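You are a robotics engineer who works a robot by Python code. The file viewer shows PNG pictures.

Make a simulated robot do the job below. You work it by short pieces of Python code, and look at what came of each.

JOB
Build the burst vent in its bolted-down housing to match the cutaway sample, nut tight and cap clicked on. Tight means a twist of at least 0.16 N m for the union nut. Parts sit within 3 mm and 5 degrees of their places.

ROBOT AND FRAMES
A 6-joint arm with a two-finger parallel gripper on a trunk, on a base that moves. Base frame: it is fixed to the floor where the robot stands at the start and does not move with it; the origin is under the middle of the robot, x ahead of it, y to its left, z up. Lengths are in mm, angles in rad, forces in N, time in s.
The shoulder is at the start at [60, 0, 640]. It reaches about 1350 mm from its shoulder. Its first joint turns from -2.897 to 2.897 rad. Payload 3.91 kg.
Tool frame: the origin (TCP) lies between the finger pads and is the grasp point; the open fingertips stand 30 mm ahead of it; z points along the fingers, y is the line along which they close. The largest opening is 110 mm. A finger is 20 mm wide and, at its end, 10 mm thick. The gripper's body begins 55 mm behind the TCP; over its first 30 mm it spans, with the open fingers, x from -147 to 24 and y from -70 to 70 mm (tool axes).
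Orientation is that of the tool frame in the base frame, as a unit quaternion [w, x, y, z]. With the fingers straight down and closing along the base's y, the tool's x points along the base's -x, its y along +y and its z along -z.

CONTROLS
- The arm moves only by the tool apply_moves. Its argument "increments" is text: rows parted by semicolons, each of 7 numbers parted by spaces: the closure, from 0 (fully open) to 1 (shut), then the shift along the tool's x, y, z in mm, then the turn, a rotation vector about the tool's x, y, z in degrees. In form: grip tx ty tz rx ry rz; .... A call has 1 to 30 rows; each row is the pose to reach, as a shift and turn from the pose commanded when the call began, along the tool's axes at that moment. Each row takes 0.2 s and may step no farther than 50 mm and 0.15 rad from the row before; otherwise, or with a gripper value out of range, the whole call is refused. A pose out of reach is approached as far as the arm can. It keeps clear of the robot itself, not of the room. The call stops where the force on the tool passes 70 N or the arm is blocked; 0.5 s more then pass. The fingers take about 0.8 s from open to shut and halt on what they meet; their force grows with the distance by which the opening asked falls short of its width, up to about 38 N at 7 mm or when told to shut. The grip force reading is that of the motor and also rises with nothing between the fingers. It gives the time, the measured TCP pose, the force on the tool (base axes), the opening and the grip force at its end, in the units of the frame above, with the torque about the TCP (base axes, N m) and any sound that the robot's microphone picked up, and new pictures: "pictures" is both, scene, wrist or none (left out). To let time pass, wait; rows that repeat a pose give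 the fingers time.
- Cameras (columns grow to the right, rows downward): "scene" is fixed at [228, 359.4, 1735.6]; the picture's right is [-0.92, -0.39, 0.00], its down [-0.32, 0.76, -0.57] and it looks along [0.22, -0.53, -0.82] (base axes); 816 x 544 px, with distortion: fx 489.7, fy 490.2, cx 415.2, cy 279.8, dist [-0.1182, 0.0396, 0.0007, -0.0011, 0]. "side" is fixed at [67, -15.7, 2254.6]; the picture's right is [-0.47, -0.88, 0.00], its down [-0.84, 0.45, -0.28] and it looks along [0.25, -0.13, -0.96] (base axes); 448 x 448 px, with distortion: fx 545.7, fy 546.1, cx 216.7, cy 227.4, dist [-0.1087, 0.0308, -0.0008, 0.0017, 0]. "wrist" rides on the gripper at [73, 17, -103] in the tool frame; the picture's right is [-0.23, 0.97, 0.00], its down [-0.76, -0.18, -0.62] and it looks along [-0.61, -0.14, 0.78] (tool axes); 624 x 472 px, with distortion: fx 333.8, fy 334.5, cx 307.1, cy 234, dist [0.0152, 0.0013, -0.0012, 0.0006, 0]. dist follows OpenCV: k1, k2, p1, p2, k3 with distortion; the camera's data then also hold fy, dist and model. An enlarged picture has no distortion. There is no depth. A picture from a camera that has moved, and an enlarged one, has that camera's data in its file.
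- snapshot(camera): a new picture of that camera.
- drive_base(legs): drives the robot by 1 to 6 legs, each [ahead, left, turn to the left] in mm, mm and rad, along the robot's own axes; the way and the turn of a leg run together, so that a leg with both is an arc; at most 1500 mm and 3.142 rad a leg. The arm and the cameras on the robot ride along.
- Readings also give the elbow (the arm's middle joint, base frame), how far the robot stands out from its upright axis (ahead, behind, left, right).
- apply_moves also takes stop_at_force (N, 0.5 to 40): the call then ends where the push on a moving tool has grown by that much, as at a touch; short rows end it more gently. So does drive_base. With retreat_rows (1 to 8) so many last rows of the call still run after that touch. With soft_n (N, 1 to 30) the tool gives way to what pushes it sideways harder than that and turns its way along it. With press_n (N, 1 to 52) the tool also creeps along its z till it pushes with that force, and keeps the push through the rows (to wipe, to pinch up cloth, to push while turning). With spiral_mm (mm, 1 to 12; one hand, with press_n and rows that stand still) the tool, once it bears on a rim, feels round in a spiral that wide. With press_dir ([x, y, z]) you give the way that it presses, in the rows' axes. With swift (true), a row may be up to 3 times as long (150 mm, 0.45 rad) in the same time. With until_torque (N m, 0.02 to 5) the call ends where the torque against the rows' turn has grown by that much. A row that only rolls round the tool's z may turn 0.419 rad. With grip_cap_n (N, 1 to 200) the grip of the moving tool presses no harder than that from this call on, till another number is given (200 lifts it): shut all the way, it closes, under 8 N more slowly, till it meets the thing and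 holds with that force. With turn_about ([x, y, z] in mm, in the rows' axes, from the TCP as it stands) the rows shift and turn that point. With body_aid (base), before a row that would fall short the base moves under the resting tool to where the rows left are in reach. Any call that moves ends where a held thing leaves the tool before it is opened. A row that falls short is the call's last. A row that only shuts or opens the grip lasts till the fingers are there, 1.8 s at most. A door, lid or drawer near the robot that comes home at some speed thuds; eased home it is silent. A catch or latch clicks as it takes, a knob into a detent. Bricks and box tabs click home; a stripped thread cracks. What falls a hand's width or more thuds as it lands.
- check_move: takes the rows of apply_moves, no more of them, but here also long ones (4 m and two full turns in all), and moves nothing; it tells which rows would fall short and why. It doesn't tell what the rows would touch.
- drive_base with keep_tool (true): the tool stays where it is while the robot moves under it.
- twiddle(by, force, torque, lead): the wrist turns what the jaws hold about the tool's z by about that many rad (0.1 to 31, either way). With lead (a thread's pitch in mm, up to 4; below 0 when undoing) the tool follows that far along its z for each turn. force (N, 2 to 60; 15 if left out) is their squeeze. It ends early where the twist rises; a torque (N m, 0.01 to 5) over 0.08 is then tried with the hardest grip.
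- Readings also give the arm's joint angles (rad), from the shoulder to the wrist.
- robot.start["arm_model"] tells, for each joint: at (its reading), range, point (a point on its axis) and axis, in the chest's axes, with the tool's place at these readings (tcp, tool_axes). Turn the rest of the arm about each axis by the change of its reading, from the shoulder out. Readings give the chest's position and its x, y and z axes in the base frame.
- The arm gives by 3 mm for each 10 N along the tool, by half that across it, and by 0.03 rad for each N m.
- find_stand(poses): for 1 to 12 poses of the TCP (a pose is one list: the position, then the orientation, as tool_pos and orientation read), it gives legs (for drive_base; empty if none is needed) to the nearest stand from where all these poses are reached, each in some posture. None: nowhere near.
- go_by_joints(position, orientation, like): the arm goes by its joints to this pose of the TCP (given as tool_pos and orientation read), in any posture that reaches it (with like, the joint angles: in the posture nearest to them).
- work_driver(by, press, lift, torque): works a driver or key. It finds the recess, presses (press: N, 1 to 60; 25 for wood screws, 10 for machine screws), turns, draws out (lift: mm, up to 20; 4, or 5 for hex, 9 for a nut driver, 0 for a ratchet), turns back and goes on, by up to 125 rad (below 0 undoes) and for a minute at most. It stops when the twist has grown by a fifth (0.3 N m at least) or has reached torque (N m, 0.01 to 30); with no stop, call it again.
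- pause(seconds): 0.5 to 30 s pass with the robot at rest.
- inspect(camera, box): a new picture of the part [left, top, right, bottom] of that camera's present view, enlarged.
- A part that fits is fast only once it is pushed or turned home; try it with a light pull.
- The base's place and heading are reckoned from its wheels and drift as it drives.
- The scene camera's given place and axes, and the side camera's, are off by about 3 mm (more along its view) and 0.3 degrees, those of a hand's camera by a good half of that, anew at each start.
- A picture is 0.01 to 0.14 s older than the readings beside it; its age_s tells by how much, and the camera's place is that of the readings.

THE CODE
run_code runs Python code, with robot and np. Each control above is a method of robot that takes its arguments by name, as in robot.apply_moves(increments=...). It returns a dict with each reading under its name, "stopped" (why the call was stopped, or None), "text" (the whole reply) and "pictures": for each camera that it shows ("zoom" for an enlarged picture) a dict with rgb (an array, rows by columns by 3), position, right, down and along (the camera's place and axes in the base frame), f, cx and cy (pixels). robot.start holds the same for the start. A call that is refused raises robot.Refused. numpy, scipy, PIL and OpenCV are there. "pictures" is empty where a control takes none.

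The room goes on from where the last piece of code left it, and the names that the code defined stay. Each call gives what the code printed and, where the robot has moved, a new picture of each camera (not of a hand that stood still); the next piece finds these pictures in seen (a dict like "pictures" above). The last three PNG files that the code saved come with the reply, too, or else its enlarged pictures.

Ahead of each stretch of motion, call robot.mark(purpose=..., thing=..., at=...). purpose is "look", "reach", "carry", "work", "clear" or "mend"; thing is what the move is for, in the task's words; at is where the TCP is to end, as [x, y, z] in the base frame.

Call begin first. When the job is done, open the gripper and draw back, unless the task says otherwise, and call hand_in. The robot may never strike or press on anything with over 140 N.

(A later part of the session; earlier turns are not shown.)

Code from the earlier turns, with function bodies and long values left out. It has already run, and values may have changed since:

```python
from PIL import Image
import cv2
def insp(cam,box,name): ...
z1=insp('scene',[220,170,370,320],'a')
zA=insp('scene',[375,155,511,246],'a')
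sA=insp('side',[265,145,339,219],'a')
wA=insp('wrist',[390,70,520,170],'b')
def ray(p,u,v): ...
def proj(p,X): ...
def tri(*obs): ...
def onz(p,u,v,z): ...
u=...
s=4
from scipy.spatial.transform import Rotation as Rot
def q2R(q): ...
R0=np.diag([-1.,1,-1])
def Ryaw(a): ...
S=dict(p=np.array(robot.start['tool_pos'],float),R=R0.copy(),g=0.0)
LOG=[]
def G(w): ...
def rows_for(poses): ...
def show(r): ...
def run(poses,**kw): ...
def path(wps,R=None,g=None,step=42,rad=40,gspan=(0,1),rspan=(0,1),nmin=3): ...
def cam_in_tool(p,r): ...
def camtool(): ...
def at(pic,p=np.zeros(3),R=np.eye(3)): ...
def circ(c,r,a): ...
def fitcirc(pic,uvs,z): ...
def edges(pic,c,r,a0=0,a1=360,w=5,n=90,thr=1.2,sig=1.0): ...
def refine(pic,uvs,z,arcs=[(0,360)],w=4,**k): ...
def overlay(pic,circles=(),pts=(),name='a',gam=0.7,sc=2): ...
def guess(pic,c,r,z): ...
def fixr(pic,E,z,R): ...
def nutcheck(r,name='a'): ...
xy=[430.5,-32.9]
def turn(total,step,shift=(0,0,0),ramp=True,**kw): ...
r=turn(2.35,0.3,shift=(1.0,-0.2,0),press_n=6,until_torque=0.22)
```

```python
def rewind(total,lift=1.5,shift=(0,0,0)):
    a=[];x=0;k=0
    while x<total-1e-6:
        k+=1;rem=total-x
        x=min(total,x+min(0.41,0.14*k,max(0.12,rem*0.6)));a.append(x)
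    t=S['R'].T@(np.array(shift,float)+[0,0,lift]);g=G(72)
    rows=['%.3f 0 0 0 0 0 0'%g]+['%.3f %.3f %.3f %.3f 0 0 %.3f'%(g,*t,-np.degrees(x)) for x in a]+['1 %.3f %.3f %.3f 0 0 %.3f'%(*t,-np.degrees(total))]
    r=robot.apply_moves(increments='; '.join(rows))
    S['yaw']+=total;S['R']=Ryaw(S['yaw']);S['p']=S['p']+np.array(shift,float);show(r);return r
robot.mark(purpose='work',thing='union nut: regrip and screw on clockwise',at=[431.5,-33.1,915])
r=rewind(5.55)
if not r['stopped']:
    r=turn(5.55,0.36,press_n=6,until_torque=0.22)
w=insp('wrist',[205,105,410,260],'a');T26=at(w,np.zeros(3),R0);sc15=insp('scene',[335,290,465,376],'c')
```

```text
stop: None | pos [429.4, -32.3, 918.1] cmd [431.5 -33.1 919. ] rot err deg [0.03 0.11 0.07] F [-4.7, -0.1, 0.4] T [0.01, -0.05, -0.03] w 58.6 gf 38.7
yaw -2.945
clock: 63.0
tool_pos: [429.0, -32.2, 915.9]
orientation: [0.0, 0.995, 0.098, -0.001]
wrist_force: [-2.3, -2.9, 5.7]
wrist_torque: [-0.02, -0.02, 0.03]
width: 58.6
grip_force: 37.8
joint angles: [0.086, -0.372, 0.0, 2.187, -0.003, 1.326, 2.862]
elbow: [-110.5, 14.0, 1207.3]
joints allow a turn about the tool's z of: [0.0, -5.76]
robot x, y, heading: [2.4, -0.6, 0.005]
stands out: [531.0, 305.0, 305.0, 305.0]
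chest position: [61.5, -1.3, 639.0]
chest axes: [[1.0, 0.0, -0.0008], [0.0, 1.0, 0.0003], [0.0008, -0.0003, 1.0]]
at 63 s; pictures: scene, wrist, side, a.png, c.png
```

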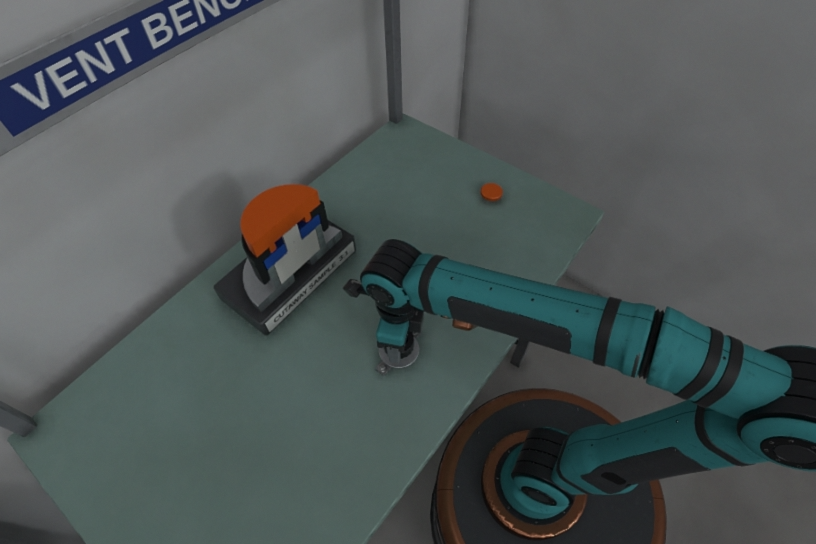

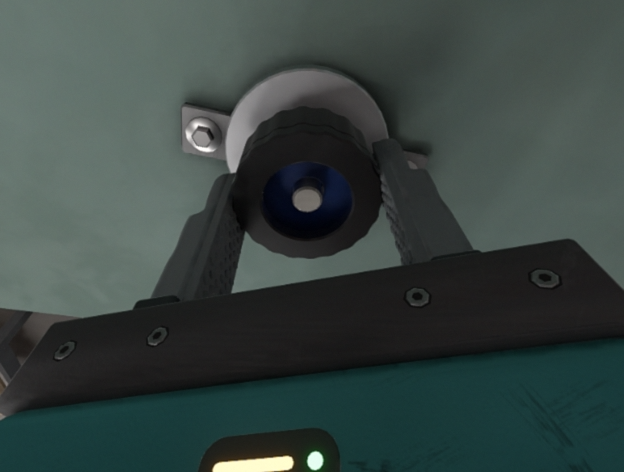

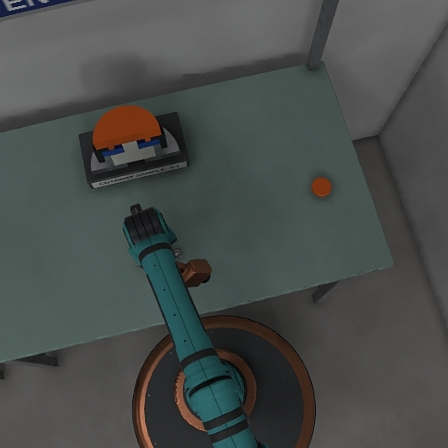

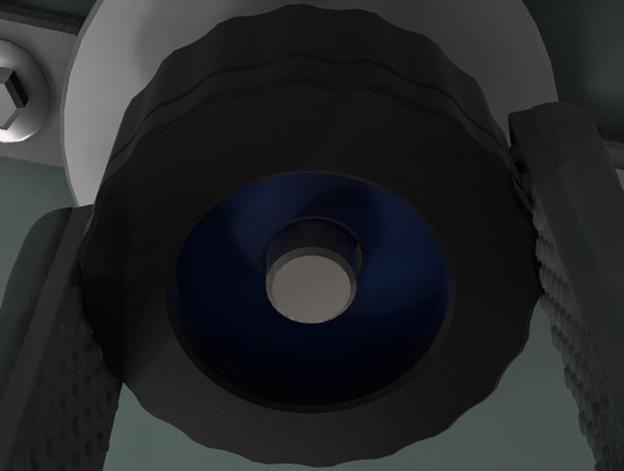

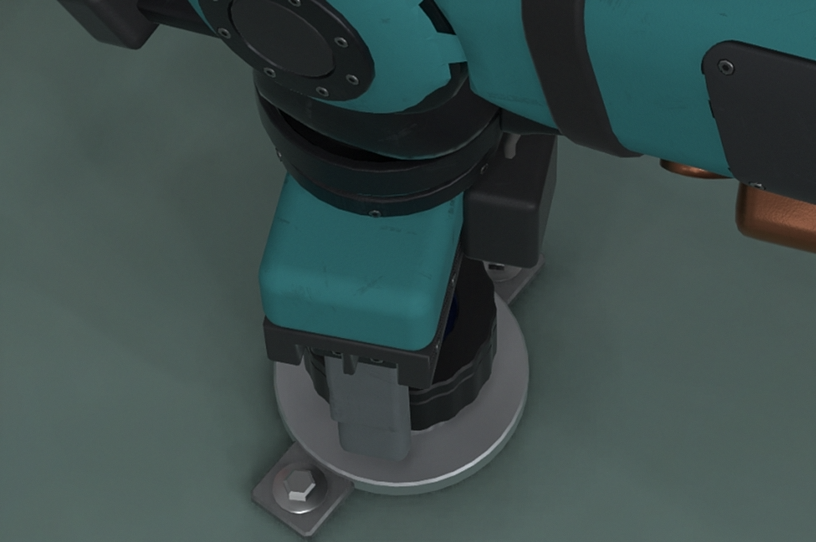

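```python
def remain(T,hole,stem):
    xh,e1,Ea=refine(T,hole,-8.9,w=2,thr=0.3,sig=1.2)
    xs,e2,Eb=refine(T,stem,-12,w=2,thr=0.5)
    zs=np.arange(-20,-5,0.05);d=[np.linalg.norm(fitcirc(T,Eb[::4],z)[0][:2]-xh[:2]) for z in zs]
    z=zs[np.argmin(d)];print('hole',xh.round(2),round(e1,2),'stem z',round(z,2),'below nut top',round(-8.9-z,2),'r',fitcirc(T,Eb,z)[0].round(2))
    overlay(T,pts=[Ea,Eb],gam=0.45)
remain(T26,[(167,290),(456,290),(312,170),(312,412),(210,375),(415,375)],[(272,289),(350,289),(311,255),(311,322)])
```

```text
hole [-0.07 -0.73 19.18] 0.1 stem z -11.9 below nut top 3.0 r [-0.06 -0.72  5.44]
at 63 s; pictures: a.png
```

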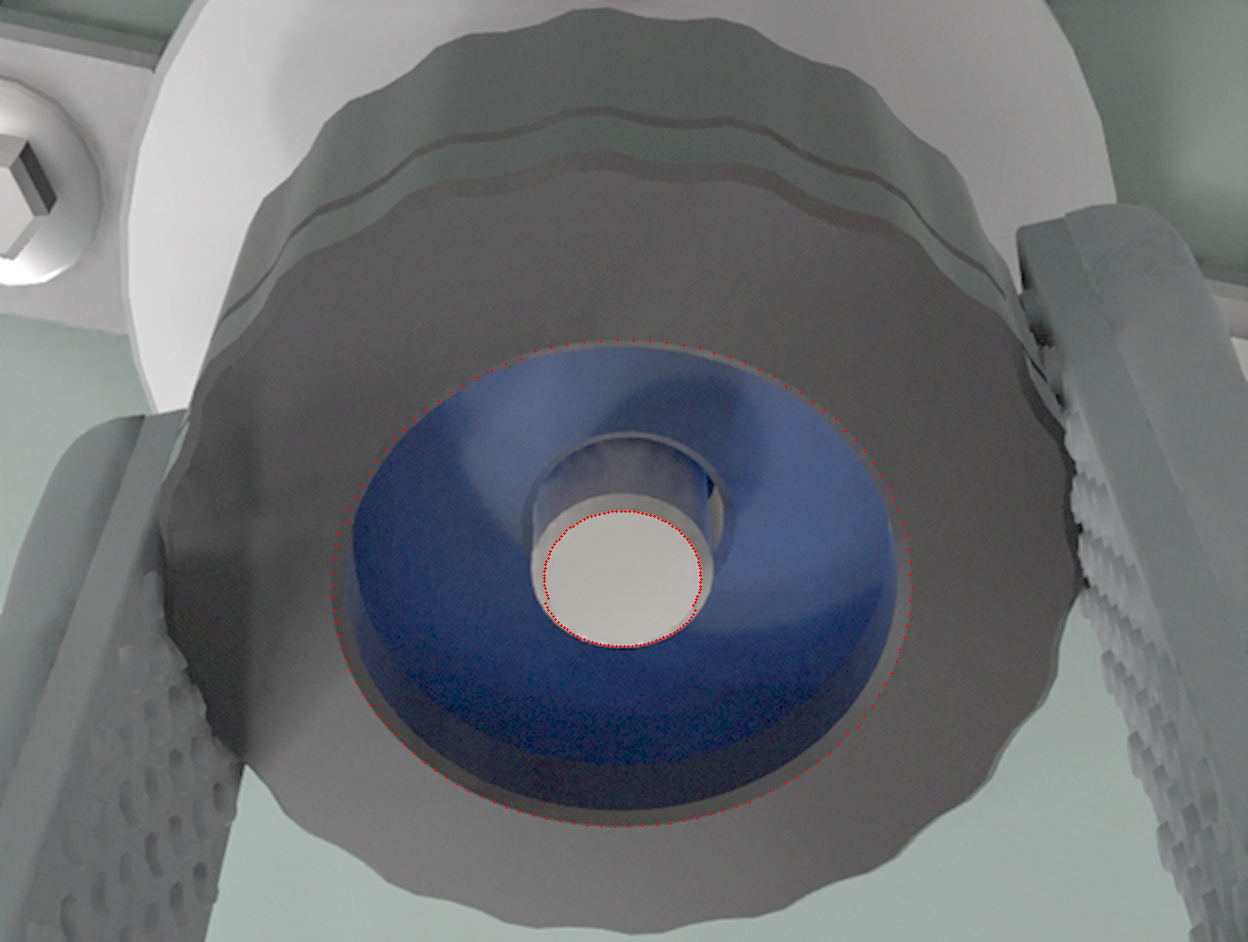

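```python
def turnrows(a,**kw):
    r=robot.apply_moves(increments='; '.join('1 0 0 0 0 0 %.3f'%np.degrees(x) for x in a),**kw)
    Rm=q2R(r['orientation']);ym=np.arctan2(-Rm[1,0],-Rm[0,0])
    S['yaw']=S['yaw']-a[-1] if not r['stopped'] else ym-0.004
    S['R']=Ryaw(S['yaw']);LOG.append((dict(S),r))
    print('yaw',round(ym,3));print(r['text']);return r
robot.mark(purpose='work',thing='union nut: regrip and screw on clockwise',at=[431.5,-33.1,913])
r=rewind(5.55)
st=[0.13,0.26]+[0.33]*10+[0.22,0.15];a=np.cumsum(st);a=np.r_[a,np.linspace(a[-1],5.55,16)[1:]]
if not r['stopped']:
    r=turnrows(a,press_n=6,until_torque=0.22)
w=insp('wrist',[205,105,410,260],'a');T27=at(w,np.zeros(3),R0);sc16=insp('scene',[335,290,465,376],'c')
```

```text
stop: None | pos [429.1, -31.8, 915.4] cmd [431.5 -33.1 919. ] rot err deg [0.06 0.22 0.07] F [-2.7, -3.3, -1.2] T [0.01, -0.04, 0.01] w 58.1 gf 37.7
yaw -2.945
clock: 75.5
tool_pos: [429.1, -32.2, 913.3]
orientation: [-0.001, 0.995, 0.098, -0.002]
wrist_force: [-1.3, -3.0, 3.7]
wrist_torque: [0.08, 0.08, 0.02]
width: 58.1
grip_force: 38.3
joint angles: [0.086, -0.37, 0.0, 2.19, 0.0, 1.323, 2.861]
elbow: [-110.9, 16.7, 1206.2]
joints allow a turn about the tool's z of: [0.0, -5.76]
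robot x, y, heading: [2.4, -0.6, 0.005]
stands out: [531.0, 305.0, 305.0, 305.0]
chest position: [61.5, -1.3, 639.0]
chest axes: [[1.0, 0.0, -0.0008], [0.0, 1.0, 0.0003], [0.0008, -0.0003, 1.0]]
at 75 s; pictures: scene, wrist, side, a.png, c.png
```

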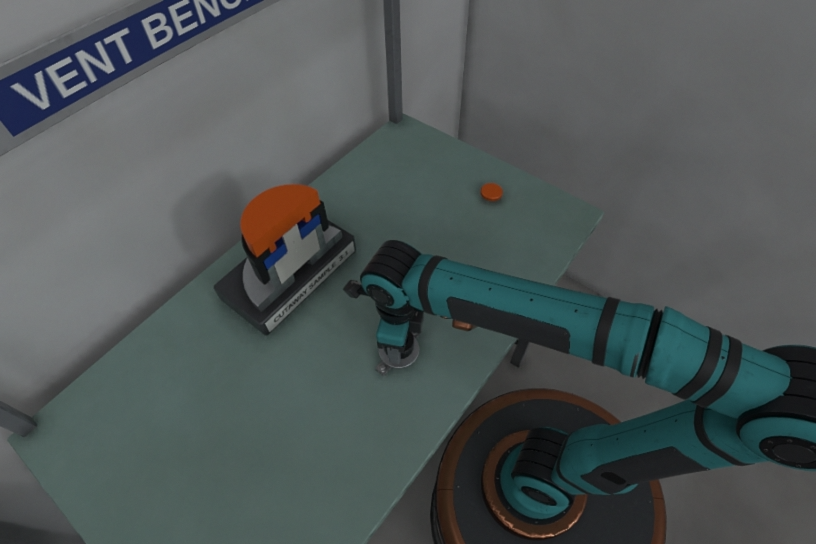

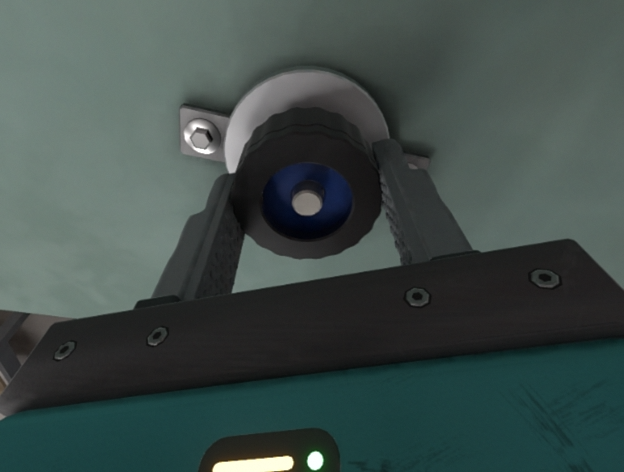

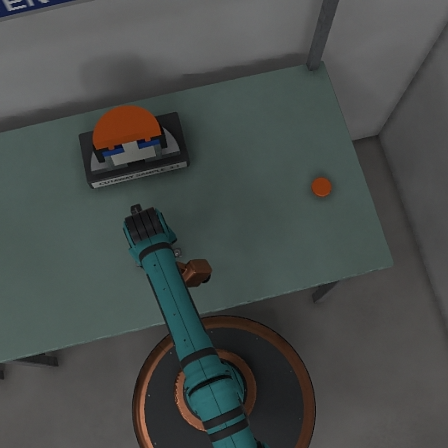

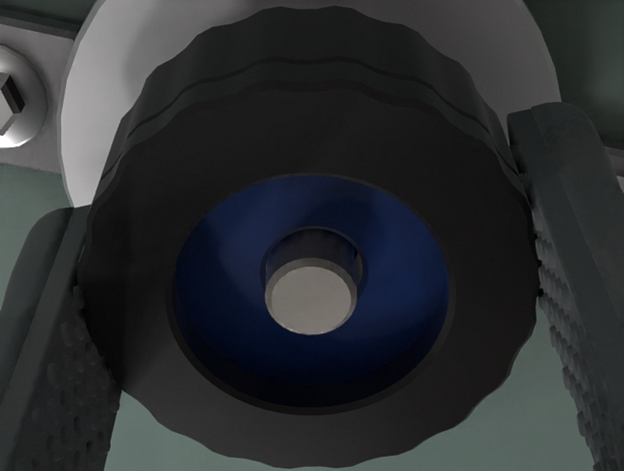

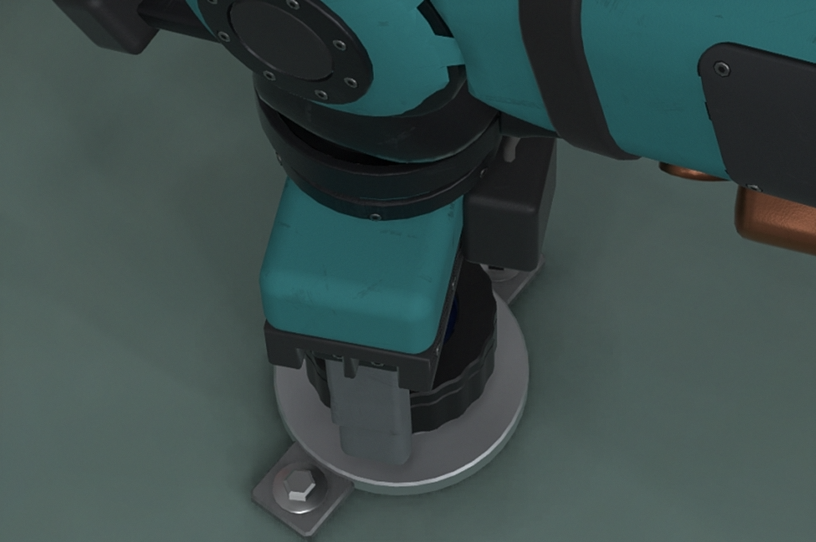

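```python
remain(T27,[(165,293),(456,293),(311,172),(311,415),(209,378),(414,378)],[(271,300),(350,300),(311,265),(311,333)])
robot.mark(purpose='work',thing='union nut: regrip and tighten',at=[431.5,-33.1,912])
r=rewind(4.2,lift=1.2)
if not r['stopped']:
    r=turnrows(np.arange(1,31)*0.075,press_n=5,until_torque=0.24)
w=insp('wrist',[205,105,410,260],'a');T28=at(w,np.zeros(3),R0);sc17=insp('scene',[335,290,465,376],'c')
```

```text
hole [ 0.26 -0.87 19.28] 0.08 stem z -9.7 below nut top 0.8 r [ 0.27 -0.85  5.44]
stop: None | pos [429.4, -30.7, 911.0] cmd [431.5 -33.1 919. ] rot err deg [-0.16  0.03  0.15] F [4.2, -2.2, 0.2] T [-0.06, -0.25, 0.07] w 59.2 gf 38.1
yaw -0.999
clock: 87.5
tool_pos: [429.5, -32.5, 911.1]
orientation: [-0.001, 0.479, 0.878, -0.001]
wrist_force: [3.8, -5.9, 4.0]
wrist_torque: [0.06, 0.17, 0.06]
width: 59.2
grip_force: 37.5
joint angles: [0.086, -0.37, 0.0, 2.194, -0.002, 1.318, 0.913]
elbow: [-110.8, 14.6, 1208.4]
joints allow a turn about the tool's z of: [2.094, -3.84]
robot x, y, heading: [2.4, -0.6, 0.005]
stands out: [571.0, 305.0, 305.0, 305.0]
chest position: [61.9, -1.4, 639.0]
chest axes: [[1.0, 0.0, -0.0014], [0.0, 1.0, 0.0005], [0.0014, -0.0005, 1.0]]
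at 88 s; pictures: scene, wrist, side, a.png, c.png
```

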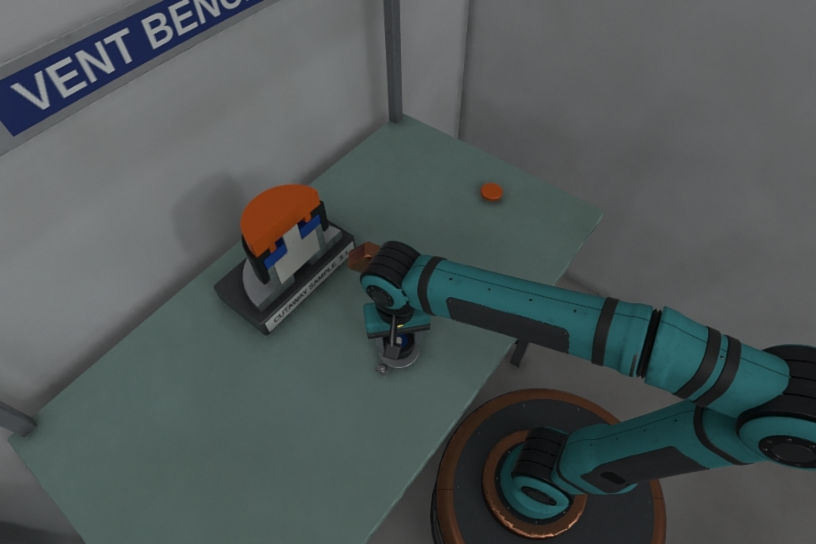

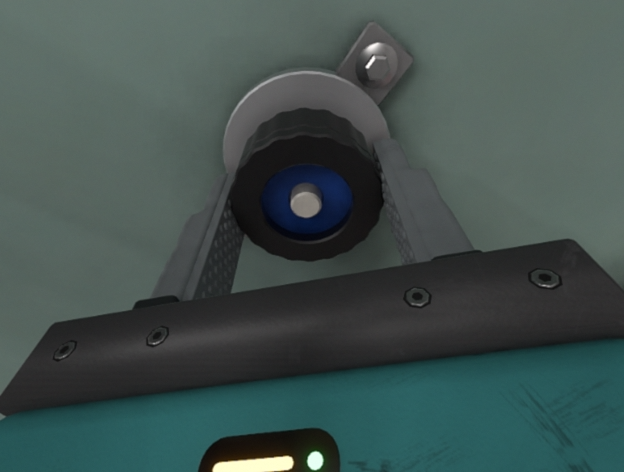

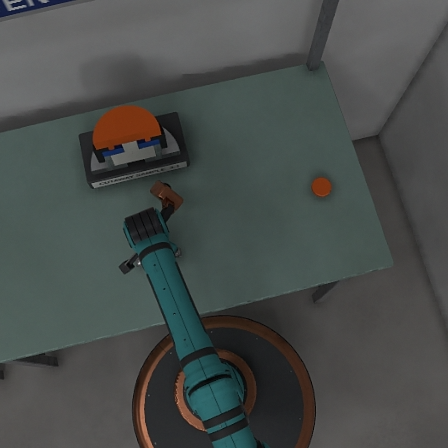

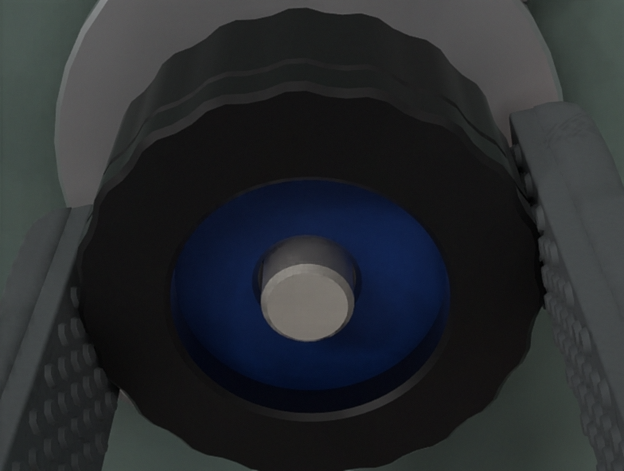

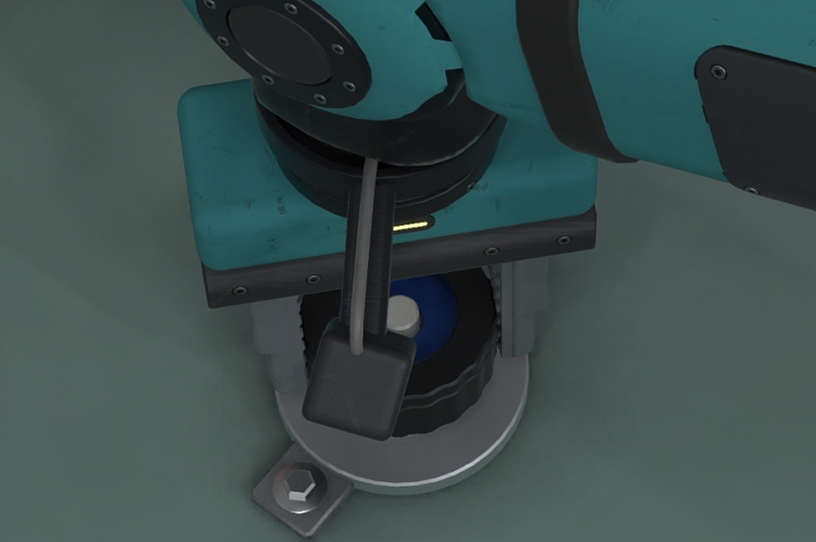

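```python
r=turnrows(np.arange(1,31)*0.06,press_n=5,until_torque=0.22)
w=insp('wrist',[205,105,410,260],'a');T29=at(w,np.zeros(3),R0);sc18=insp('scene',[335,290,465,376],'c')
```

```text
yaw -1.013
clock: 88.4
tool_pos: [429.2, -32.2, 911.1]
orientation: [0.0, 0.485, 0.874, -0.002]
wrist_force: [1.8, -1.0, -0.7]
wrist_torque: [-0.02, -0.03, -0.32]
width: 59.2
grip_force: 37.8
joint angles: [0.087, -0.37, 0.0, 2.194, -0.002, 1.316, 0.929]
elbow: [-113.4, 15.1, 1205.9]
joints allow a turn about the tool's z of: [2.094, -3.84]
robot x, y, heading: [2.4, -0.5, 0.005]
stands out: [569.0, 305.0, 305.0, 305.0]
chest position: [61.8, -1.1, 639.0]
chest axes: [[1.0, 0.0001, -0.0013], [-0.0001, 1.0, 0.0001], [0.0013, -0.0001, 1.0]]
stopped in row 2: the torque grew by the amount asked; the commanded pose is now the measured one
at 88 s; pictures: scene, wrist, side, a.png, c.png
```

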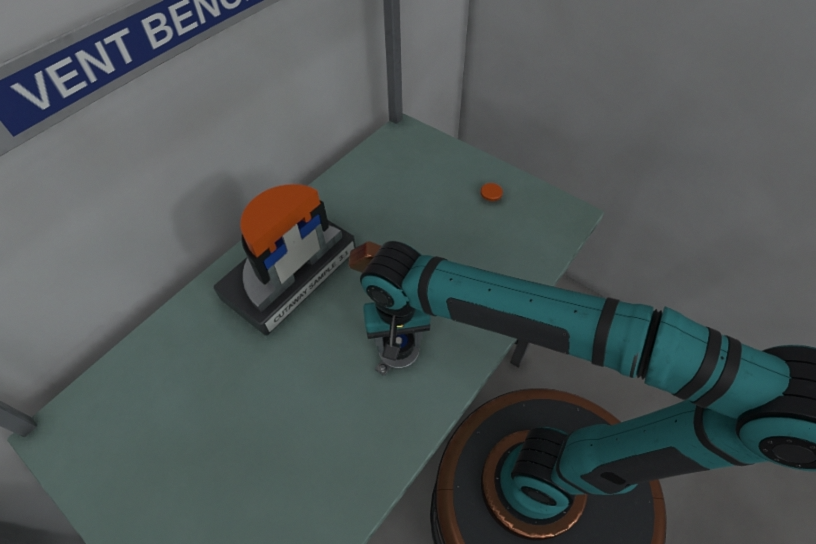

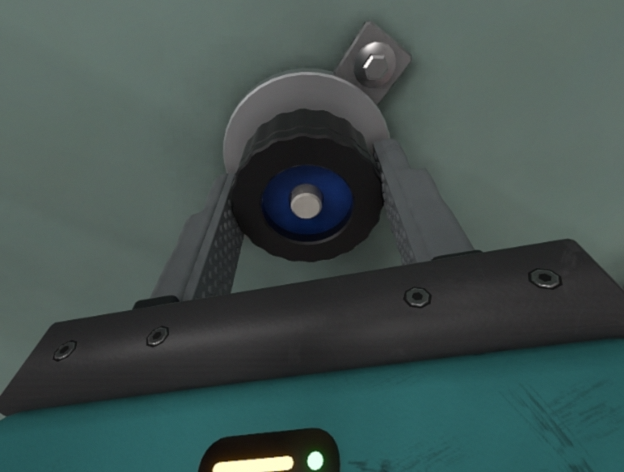

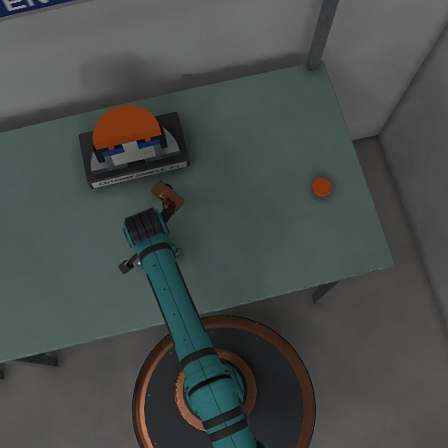

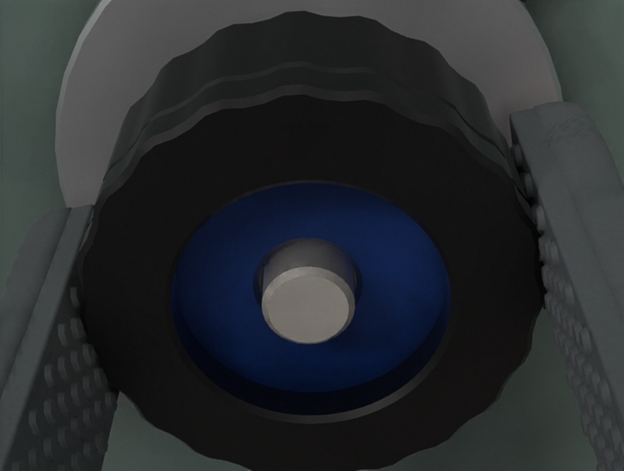

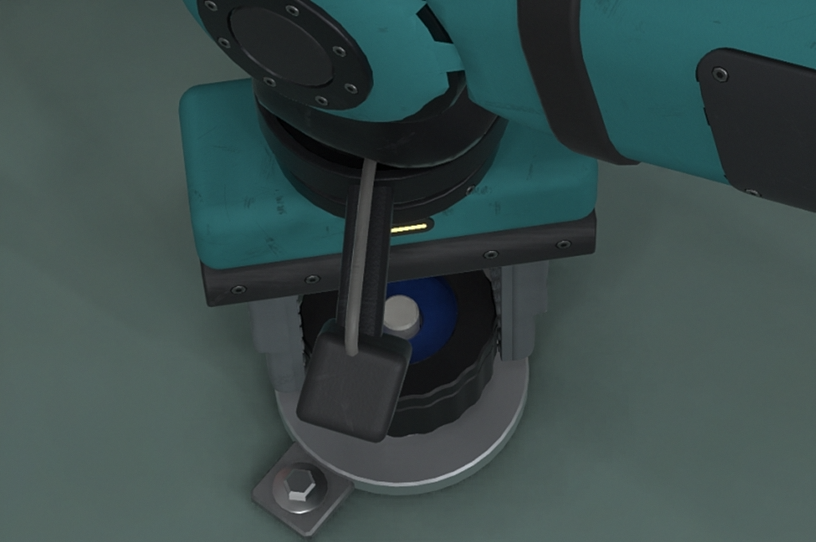

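```python
robot.mark(purpose='work',thing='union nut: final tightening twist',at=[429.2,-32.2,911.1])
r=turnrows(np.array([0.01,0.02,0.02,0.02]))
```

```text
yaw -1.013
clock: 89.3
tool_pos: [429.3, -32.2, 911.1]
orientation: [-0.001, 0.485, 0.874, -0.001]
wrist_force: [-3.1, -0.8, 0.0]
mean force: [-2.37, -0.53, -0.32]
wrist_torque: [0.0, 0.02, 0.19]
width: 59.2
grip_force: 37.7
joint angles: [0.087, -0.368, 0.0, 2.194, -0.002, 1.316, 0.929]
elbow: [-110.1, 13.6, 1210.3]
joints allow a turn about the tool's z of: [1.92, -3.84]
robot x, y, heading: [2.3, -0.6, 0.005]
stands out: [569.0, 305.0, 305.0, 305.0]
chest position: [61.5, -1.1, 639.0]
chest axes: [[1.0, 0.0001, -0.0009], [-0.0001, 1.0, 0.0], [0.0009, 0.0, 1.0]]
at 89 s; pictures: scene, wrist, side
```

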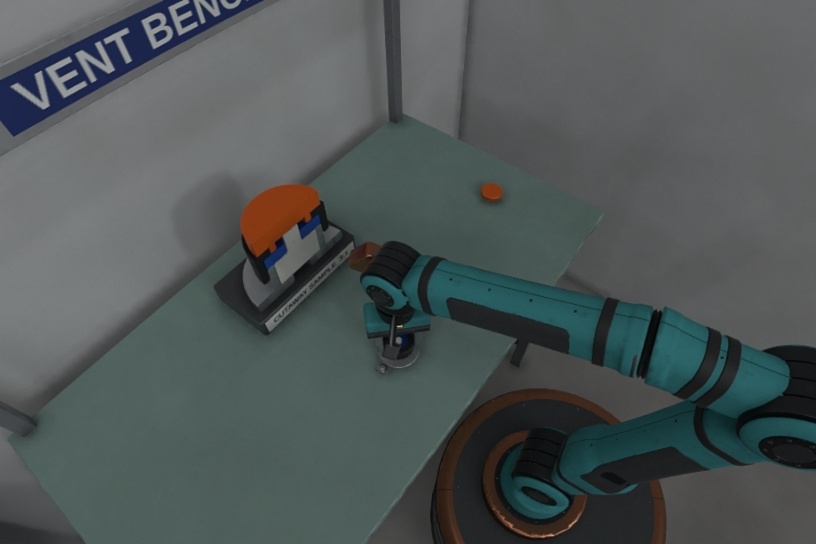

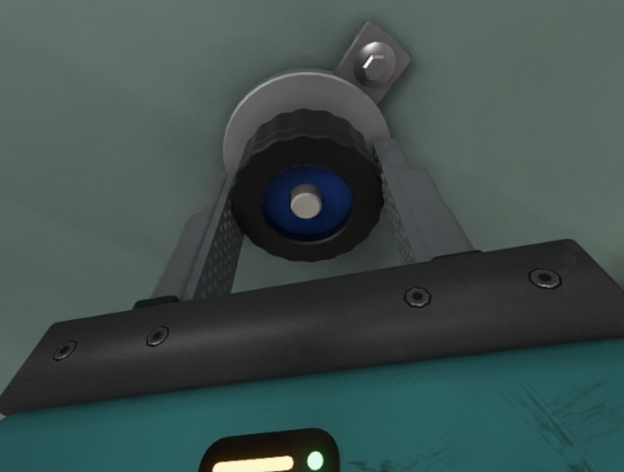

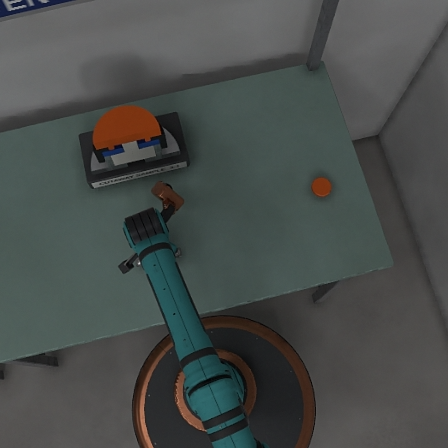

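```python
r=turnrows(np.array([0.005,0.005,0.005]))
print(onz(zA,694,213,874),onz(sA,341,250,874))
for nm,pic,pts in [('scene',zA,[(634,213),(755,214),(694,170),(694,257)]),('side',sA,[(285,250),(398,250),(341,197),(341,303)])]:
    print(nm,fitcirc(pic,pts,874)[0])
print('wrist',fitcirc(wA,[(80,215),(185,91),(280,175),(160,292),(110,125),(255,115)],874)[0])
xs=np.arange(-130,130,1/s);zs=np.arange(1100,980,-1/s)
XX,ZZ=np.meshgrid(xs,zs)
W=np.array([678.125,-100.075,0])+XX[...,None]*u+ZZ[...,None]*np.array([0,0,1])
uv=proj(z1,W.reshape(-1,3)).reshape(*XX.shape,2).astype(np.float32)
Image.fromarray(cv2.remap(z1['rgb'],uv[...,0],uv[...,1],cv2.INTER_CUBIC)).save('a.png')
```

```text
yaw -1.017
clock: 90.0
tool_pos: [429.3, -32.2, 911.1]
orientation: [-0.001, 0.487, 0.874, 0.0]
wrist_force: [-3.6, -0.1, 0.1]
mean force: [-4.15, -0.39, 0.01]
wrist_torque: [-0.02, 0.02, 0.33]
width: 59.2
grip_force: 37.3
joint angles: [0.086, -0.368, 0.0, 2.194, -0.002, 1.316, 0.93]
elbow: [-110.1, 13.6, 1210.3]
joints allow a turn about the tool's z of: [1.92, -3.84]
robot x, y, heading: [2.4, -0.6, 0.005]
stands out: [569.0, 305.0, 305.0, 305.0]
chest position: [61.5, -1.1, 639.0]
chest axes: [[1.0, 0.0, -0.0009], [0.0, 1.0, 0.0001], [0.0009, -0.0001, 1.0]]
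[ 392.28779888 -514.63781015  874.        ] [ 395.01833213 -514.81446098  874.        ]
scene [ 392.12216198 -514.71114598   25.49201389]
side [ 395.01150407 -515.06612664   25.470927  ]
wrist [ 391.48394556 -507.56940178   25.26065432]
at 90 s; pictures: scene, wrist, side, a.png
```

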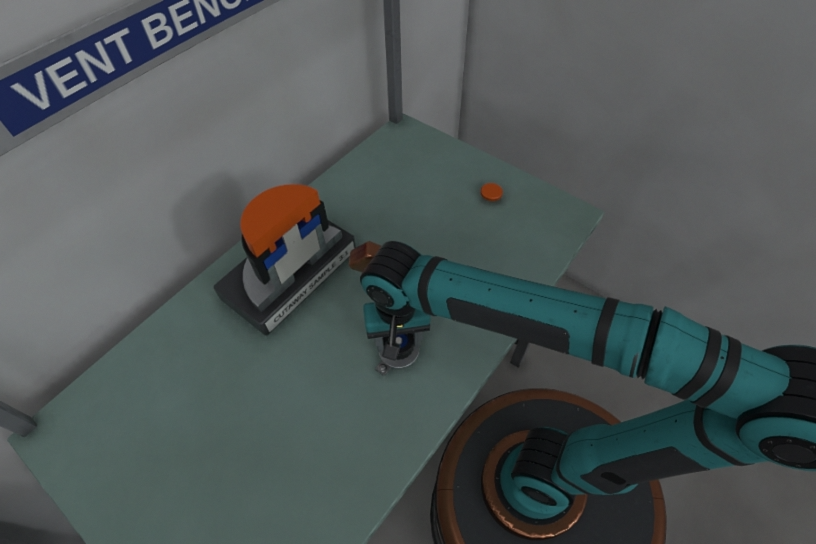

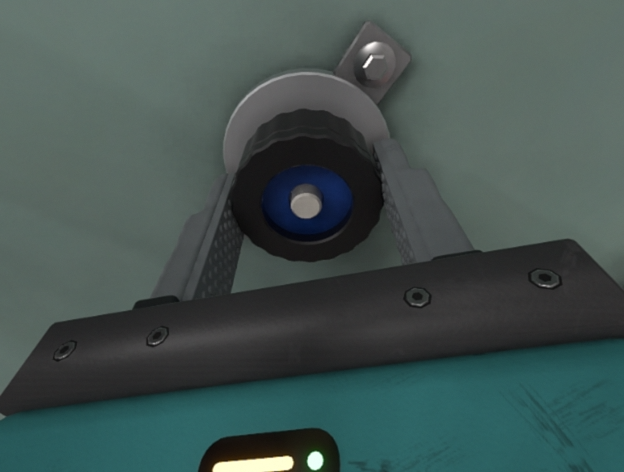

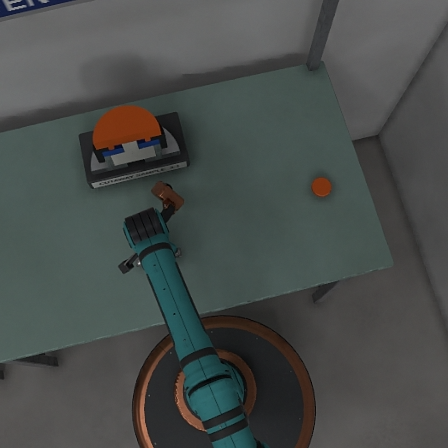

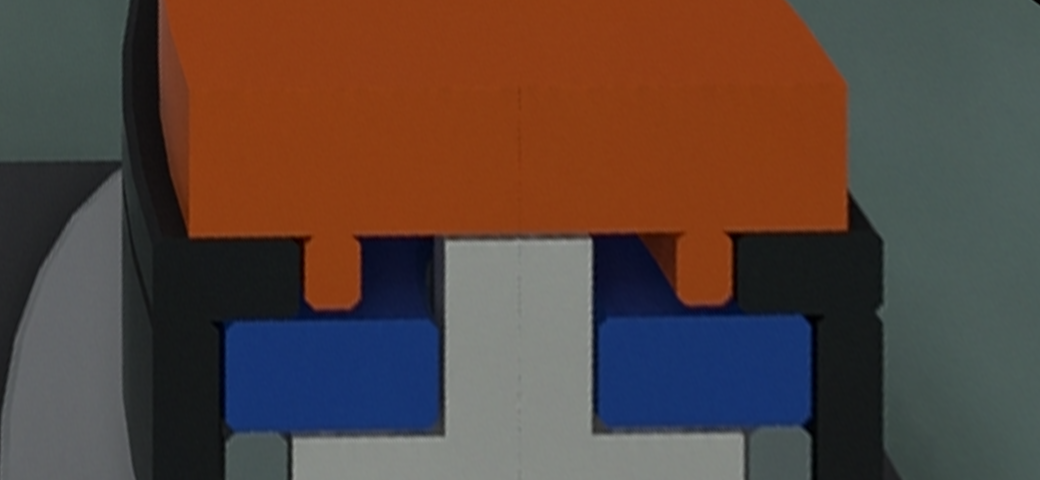

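```python
wref=insp('wrist',[180,15,500,257],'b');Tref=at(wref,np.zeros(3),R0);rref=r
S['p']=np.array([431.2,-33.2,910.1]);S['yaw']=-1.03;S['R']=Ryaw(-1.03)
robot.mark(purpose='clear',thing='union nut',at=[431.2,-33.2,960])
r=run([(G(74),S['p'],S['R'])])
robot.mark(purpose='reach',thing='orange cap',at=[394.6,-509.3,895])
ps=path([[431.2,-33.2,980],[394.6,-509.3,965],[394.6,-509.3,925]],rad=40)
r=run(ps)
w30=insp('wrist',[215,85,400,225],'a');T30=at(w30,np.zeros(3),R0);sc19=insp('scene',[335,290,465,376],'c')
```

```text
stop: None | pos [431.1, -31.7, 910.4] cmd [431.2 -33.2 910.1] rot err deg [-0.2   0.11  0.09] F [0.4, 0.7, 0.6] T [-0.01, -0.01, -0.01] w 74.2 gf 0.1
stop: None | pos [393.1, -508.7, 926.9] cmd [ 394.6 -509.3  925. ] rot err deg [-0.04  0.16  0.09] F [-0.1, 0.5, -0.3] T [0.04, -0.03, -0.01] w 74.2 gf 0.1
at 96 s; pictures: scene, wrist, side, b.png, a.png, c.png
```

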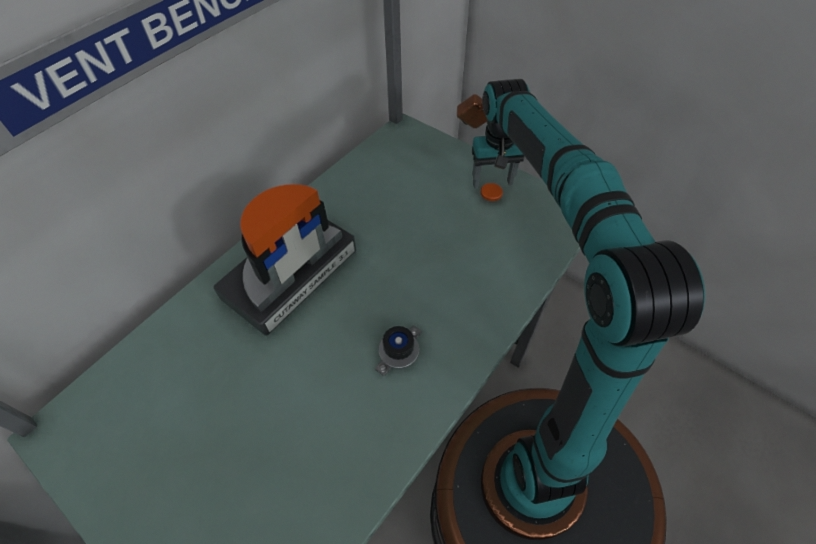

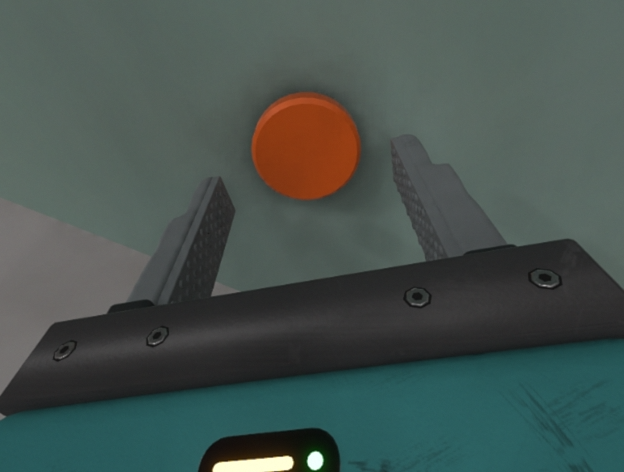

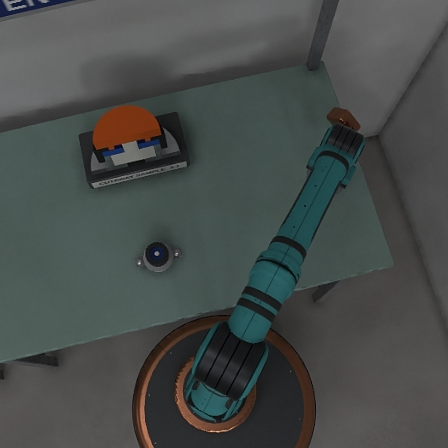

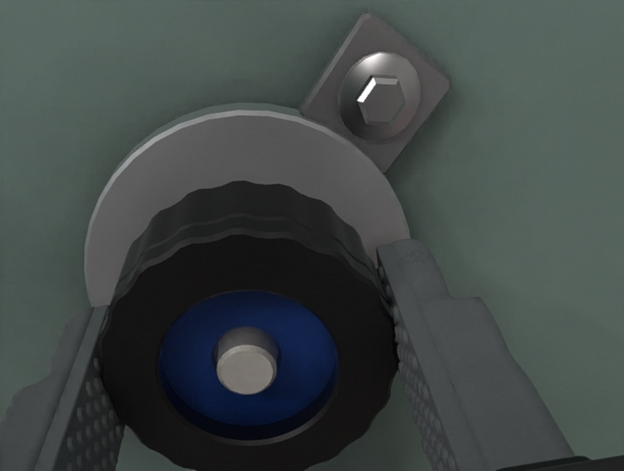

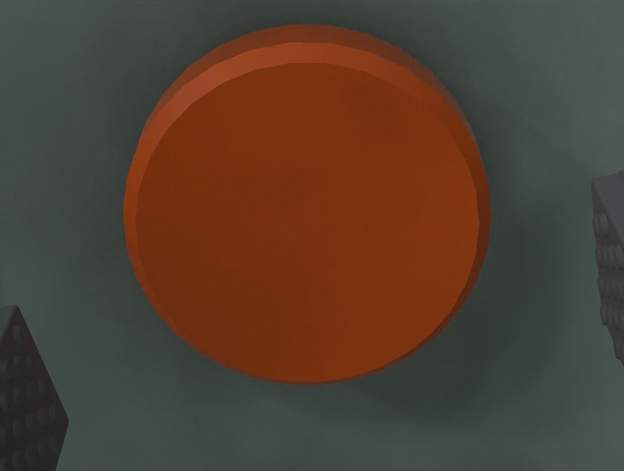

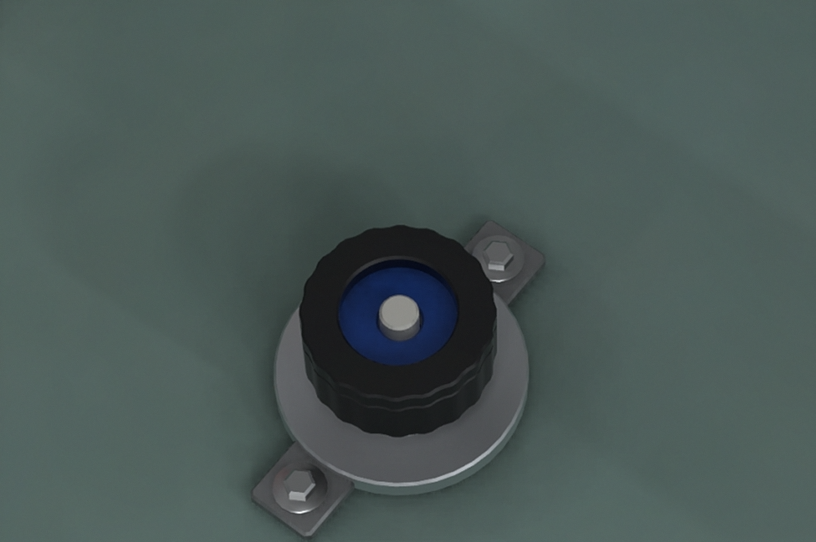

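```python
zc=857.6+18.4-926.9
x,e,E30=refine(T30,[(136,220),(479,222),(308,62),(308,381),(190,108),(425,105)],zc,arcs=[(60,290)],w=3);print('cap top',x,e,zc)
x2,e,E30b=refine(T30,[(124,215),(490,215),(308,42),(308,384)],zc-2,arcs=[(-100,80),(130,210)],w=2.5);print('cap outer',x2,e)
x3,e,E30c=refine(T30,[(308,24),(200,61),(416,61),(250,34),(366,34)],zc-11,arcs=[(125,210)],w=3);print('cap bottom',x3,e)
overlay(T30,pts=[E30,E30b,E30c],sc=1)
sc20=insp('scene',[425,140,555,226],'b')
```

```text
cap top [-1.5397215  -0.94448934 25.34630404] 0.039840252050347434 -50.89999999999998
cap outer [-1.63125223 -0.94915795 27.34524169] 0.049870188077277784
cap bottom [-1.11516885 -1.06273685 27.63548706] 0.0401210419731634
at 96 s; pictures: a.png, b.png
```

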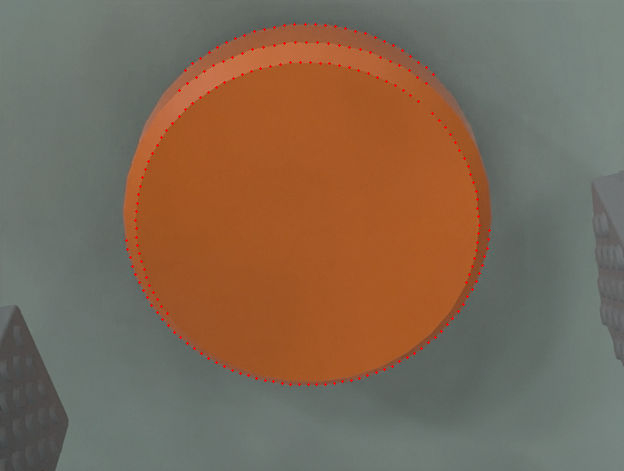

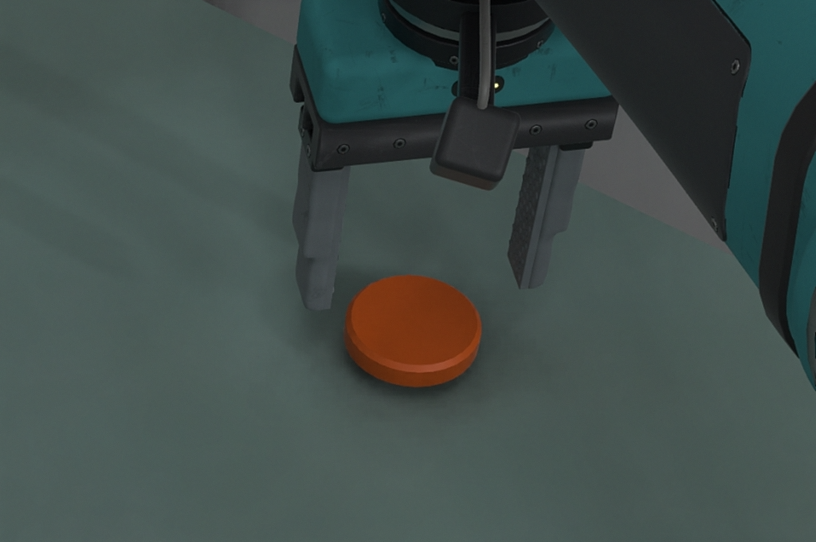

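```python
tp=[394.4,-509.3,894.9]
robot.mark(purpose='reach',thing='orange cap',at=tp)
ps=path([tp],g=G(66),step=12)
r=run(ps+[(1.0,tp,S['R'])])
w31=insp('wrist',[205,100,410,255],'a');T31=at(w31,np.zeros(3),R0)
zpick=r['tool_pos'][2];zc=857.6+18.4-zpick
sc21=insp('scene',[425,140,555,226],'b')
x,e,E31=refine(T31,guess(T31,(-1.5,-0.75),25.35,zc),zc,arcs=[(60,290)],w=6);print('cap top',x,e,zc)
overlay(T31,pts=[E31],sc=1)
```

```text
stop: None | pos [393.8, -507.7, 896.2] cmd [ 394.4 -509.3  894.9] rot err deg [-0.09  0.31  0.09] F [-0.4, -0.6, 0.5] T [0.0, 0.02, 0.03] w 52.4 gf 37.9
cap top [-0.89456771 -0.87709793 25.60485408] 0.03852359119429191 -20.200000000000045
at 98 s; pictures: scene, wrist, side, b.png, a.png
```

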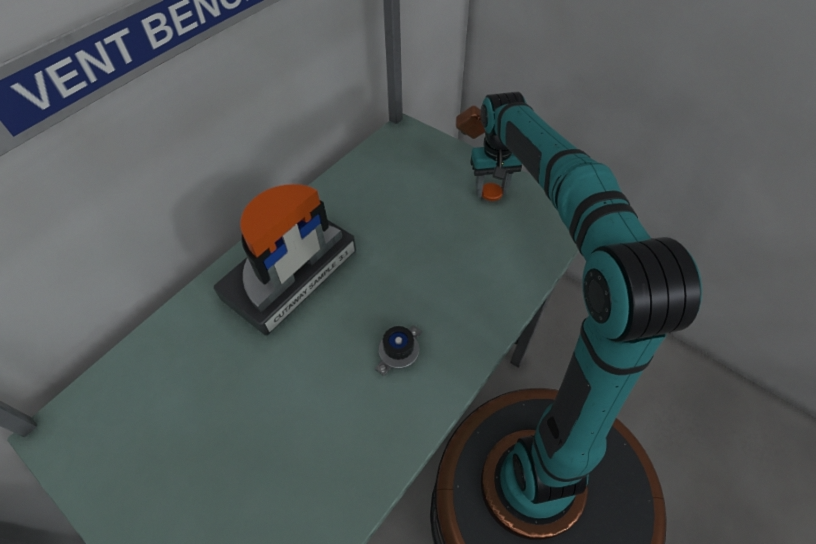

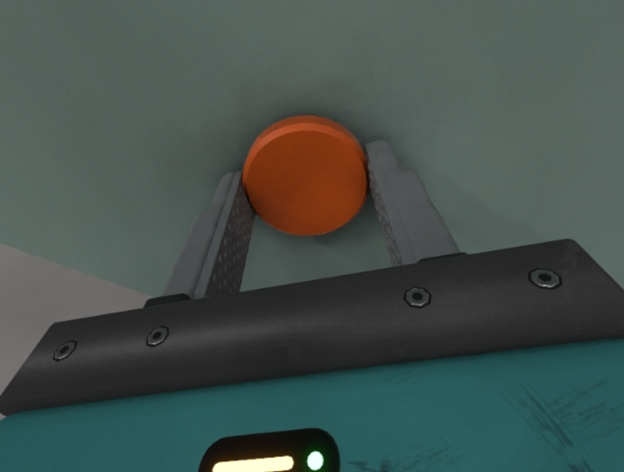

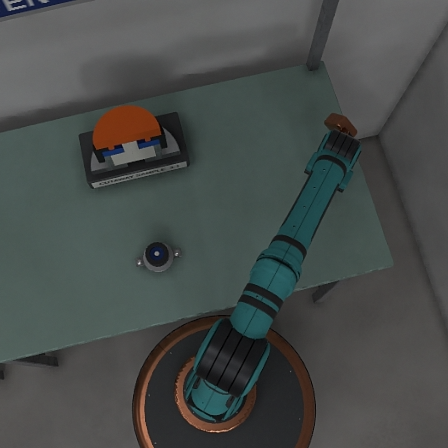

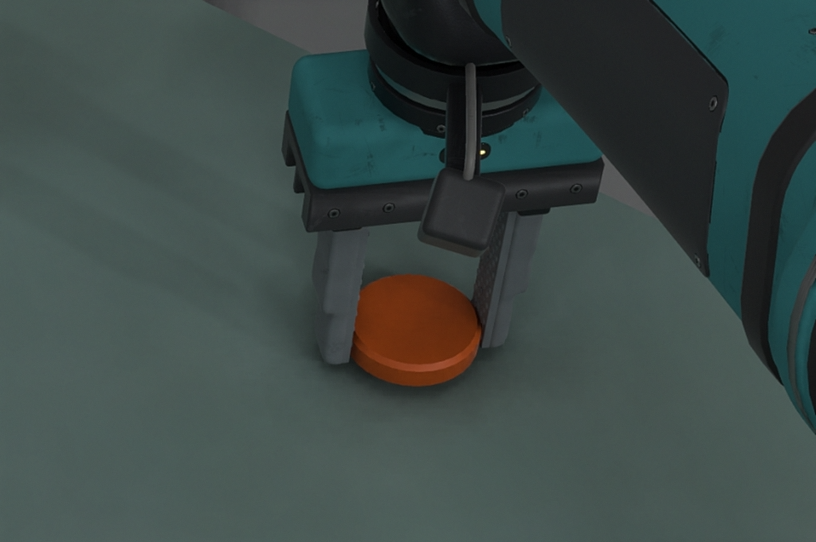

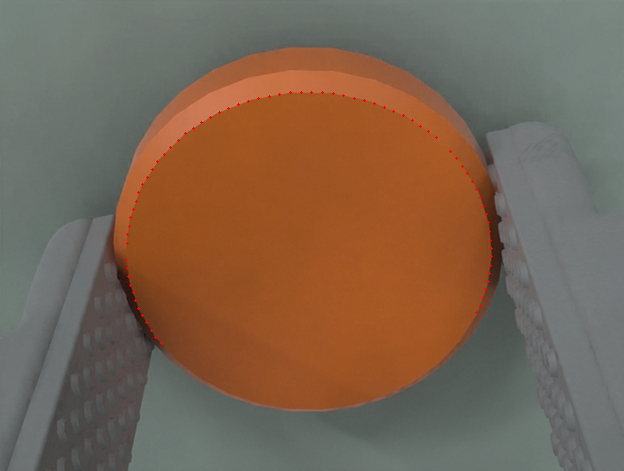

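```python
zh=-15.5+(919.6-911.1)
xh,e,Ehr=refine(Tref,[(155,366),(341,366),(248,289),(248,446),(185,422),(312,422)],zh,w=2,thr=0.3);print('ref hole',xh,e)
xf,e,Efr=refine(Tref,[(88,240),(245,110),(407,228),(130,163),(360,160)],zh-15.5-23.3,arcs=[(85,280)],w=2);print('ref flange',xf,e)
d=Rot.from_euler('z',-1.03).apply([xh[0]+1.3,xh[1]+0.78,0]);tgt=np.array([429.3,-32.2])+d[:2];print(tgt)
xy=tgt+[1.5,-1.2]
robot.mark(purpose='carry',thing='orange cap onto the nut',at=[*xy,936])
p=S['p']
r=run(path([[p[0],p[1],970],[*xy,983],[*xy,945.5]],rad=45))
w32=insp('wrist',[205,100,410,255],'a');T32=at(w32,np.zeros(3),R0)
w33=insp('wrist',[215,40,400,180],'b');T33=at(w33,np.zeros(3),R0)
sc22=insp('scene',[335,290,465,376],'c')
```

```text
ref hole [ 0.39752741 -0.92761571 18.96946242] 0.14656892582549796
ref flange [ 1.00021628 -0.75840249 41.04793072] 0.17146100216882015
[430.0473683  -33.73128388]
stop: None | pos [431.7, -34.2, 947.5] cmd [431.5 -34.9 945.5] rot err deg [-0.09  0.31  0.09] F [0.0, 0.3, 0.0] T [0.01, 0.02, 0.01] w 52.4 gf 38.0
at 103 s; pictures: scene, wrist, side, a.png, b.png, c.png
```

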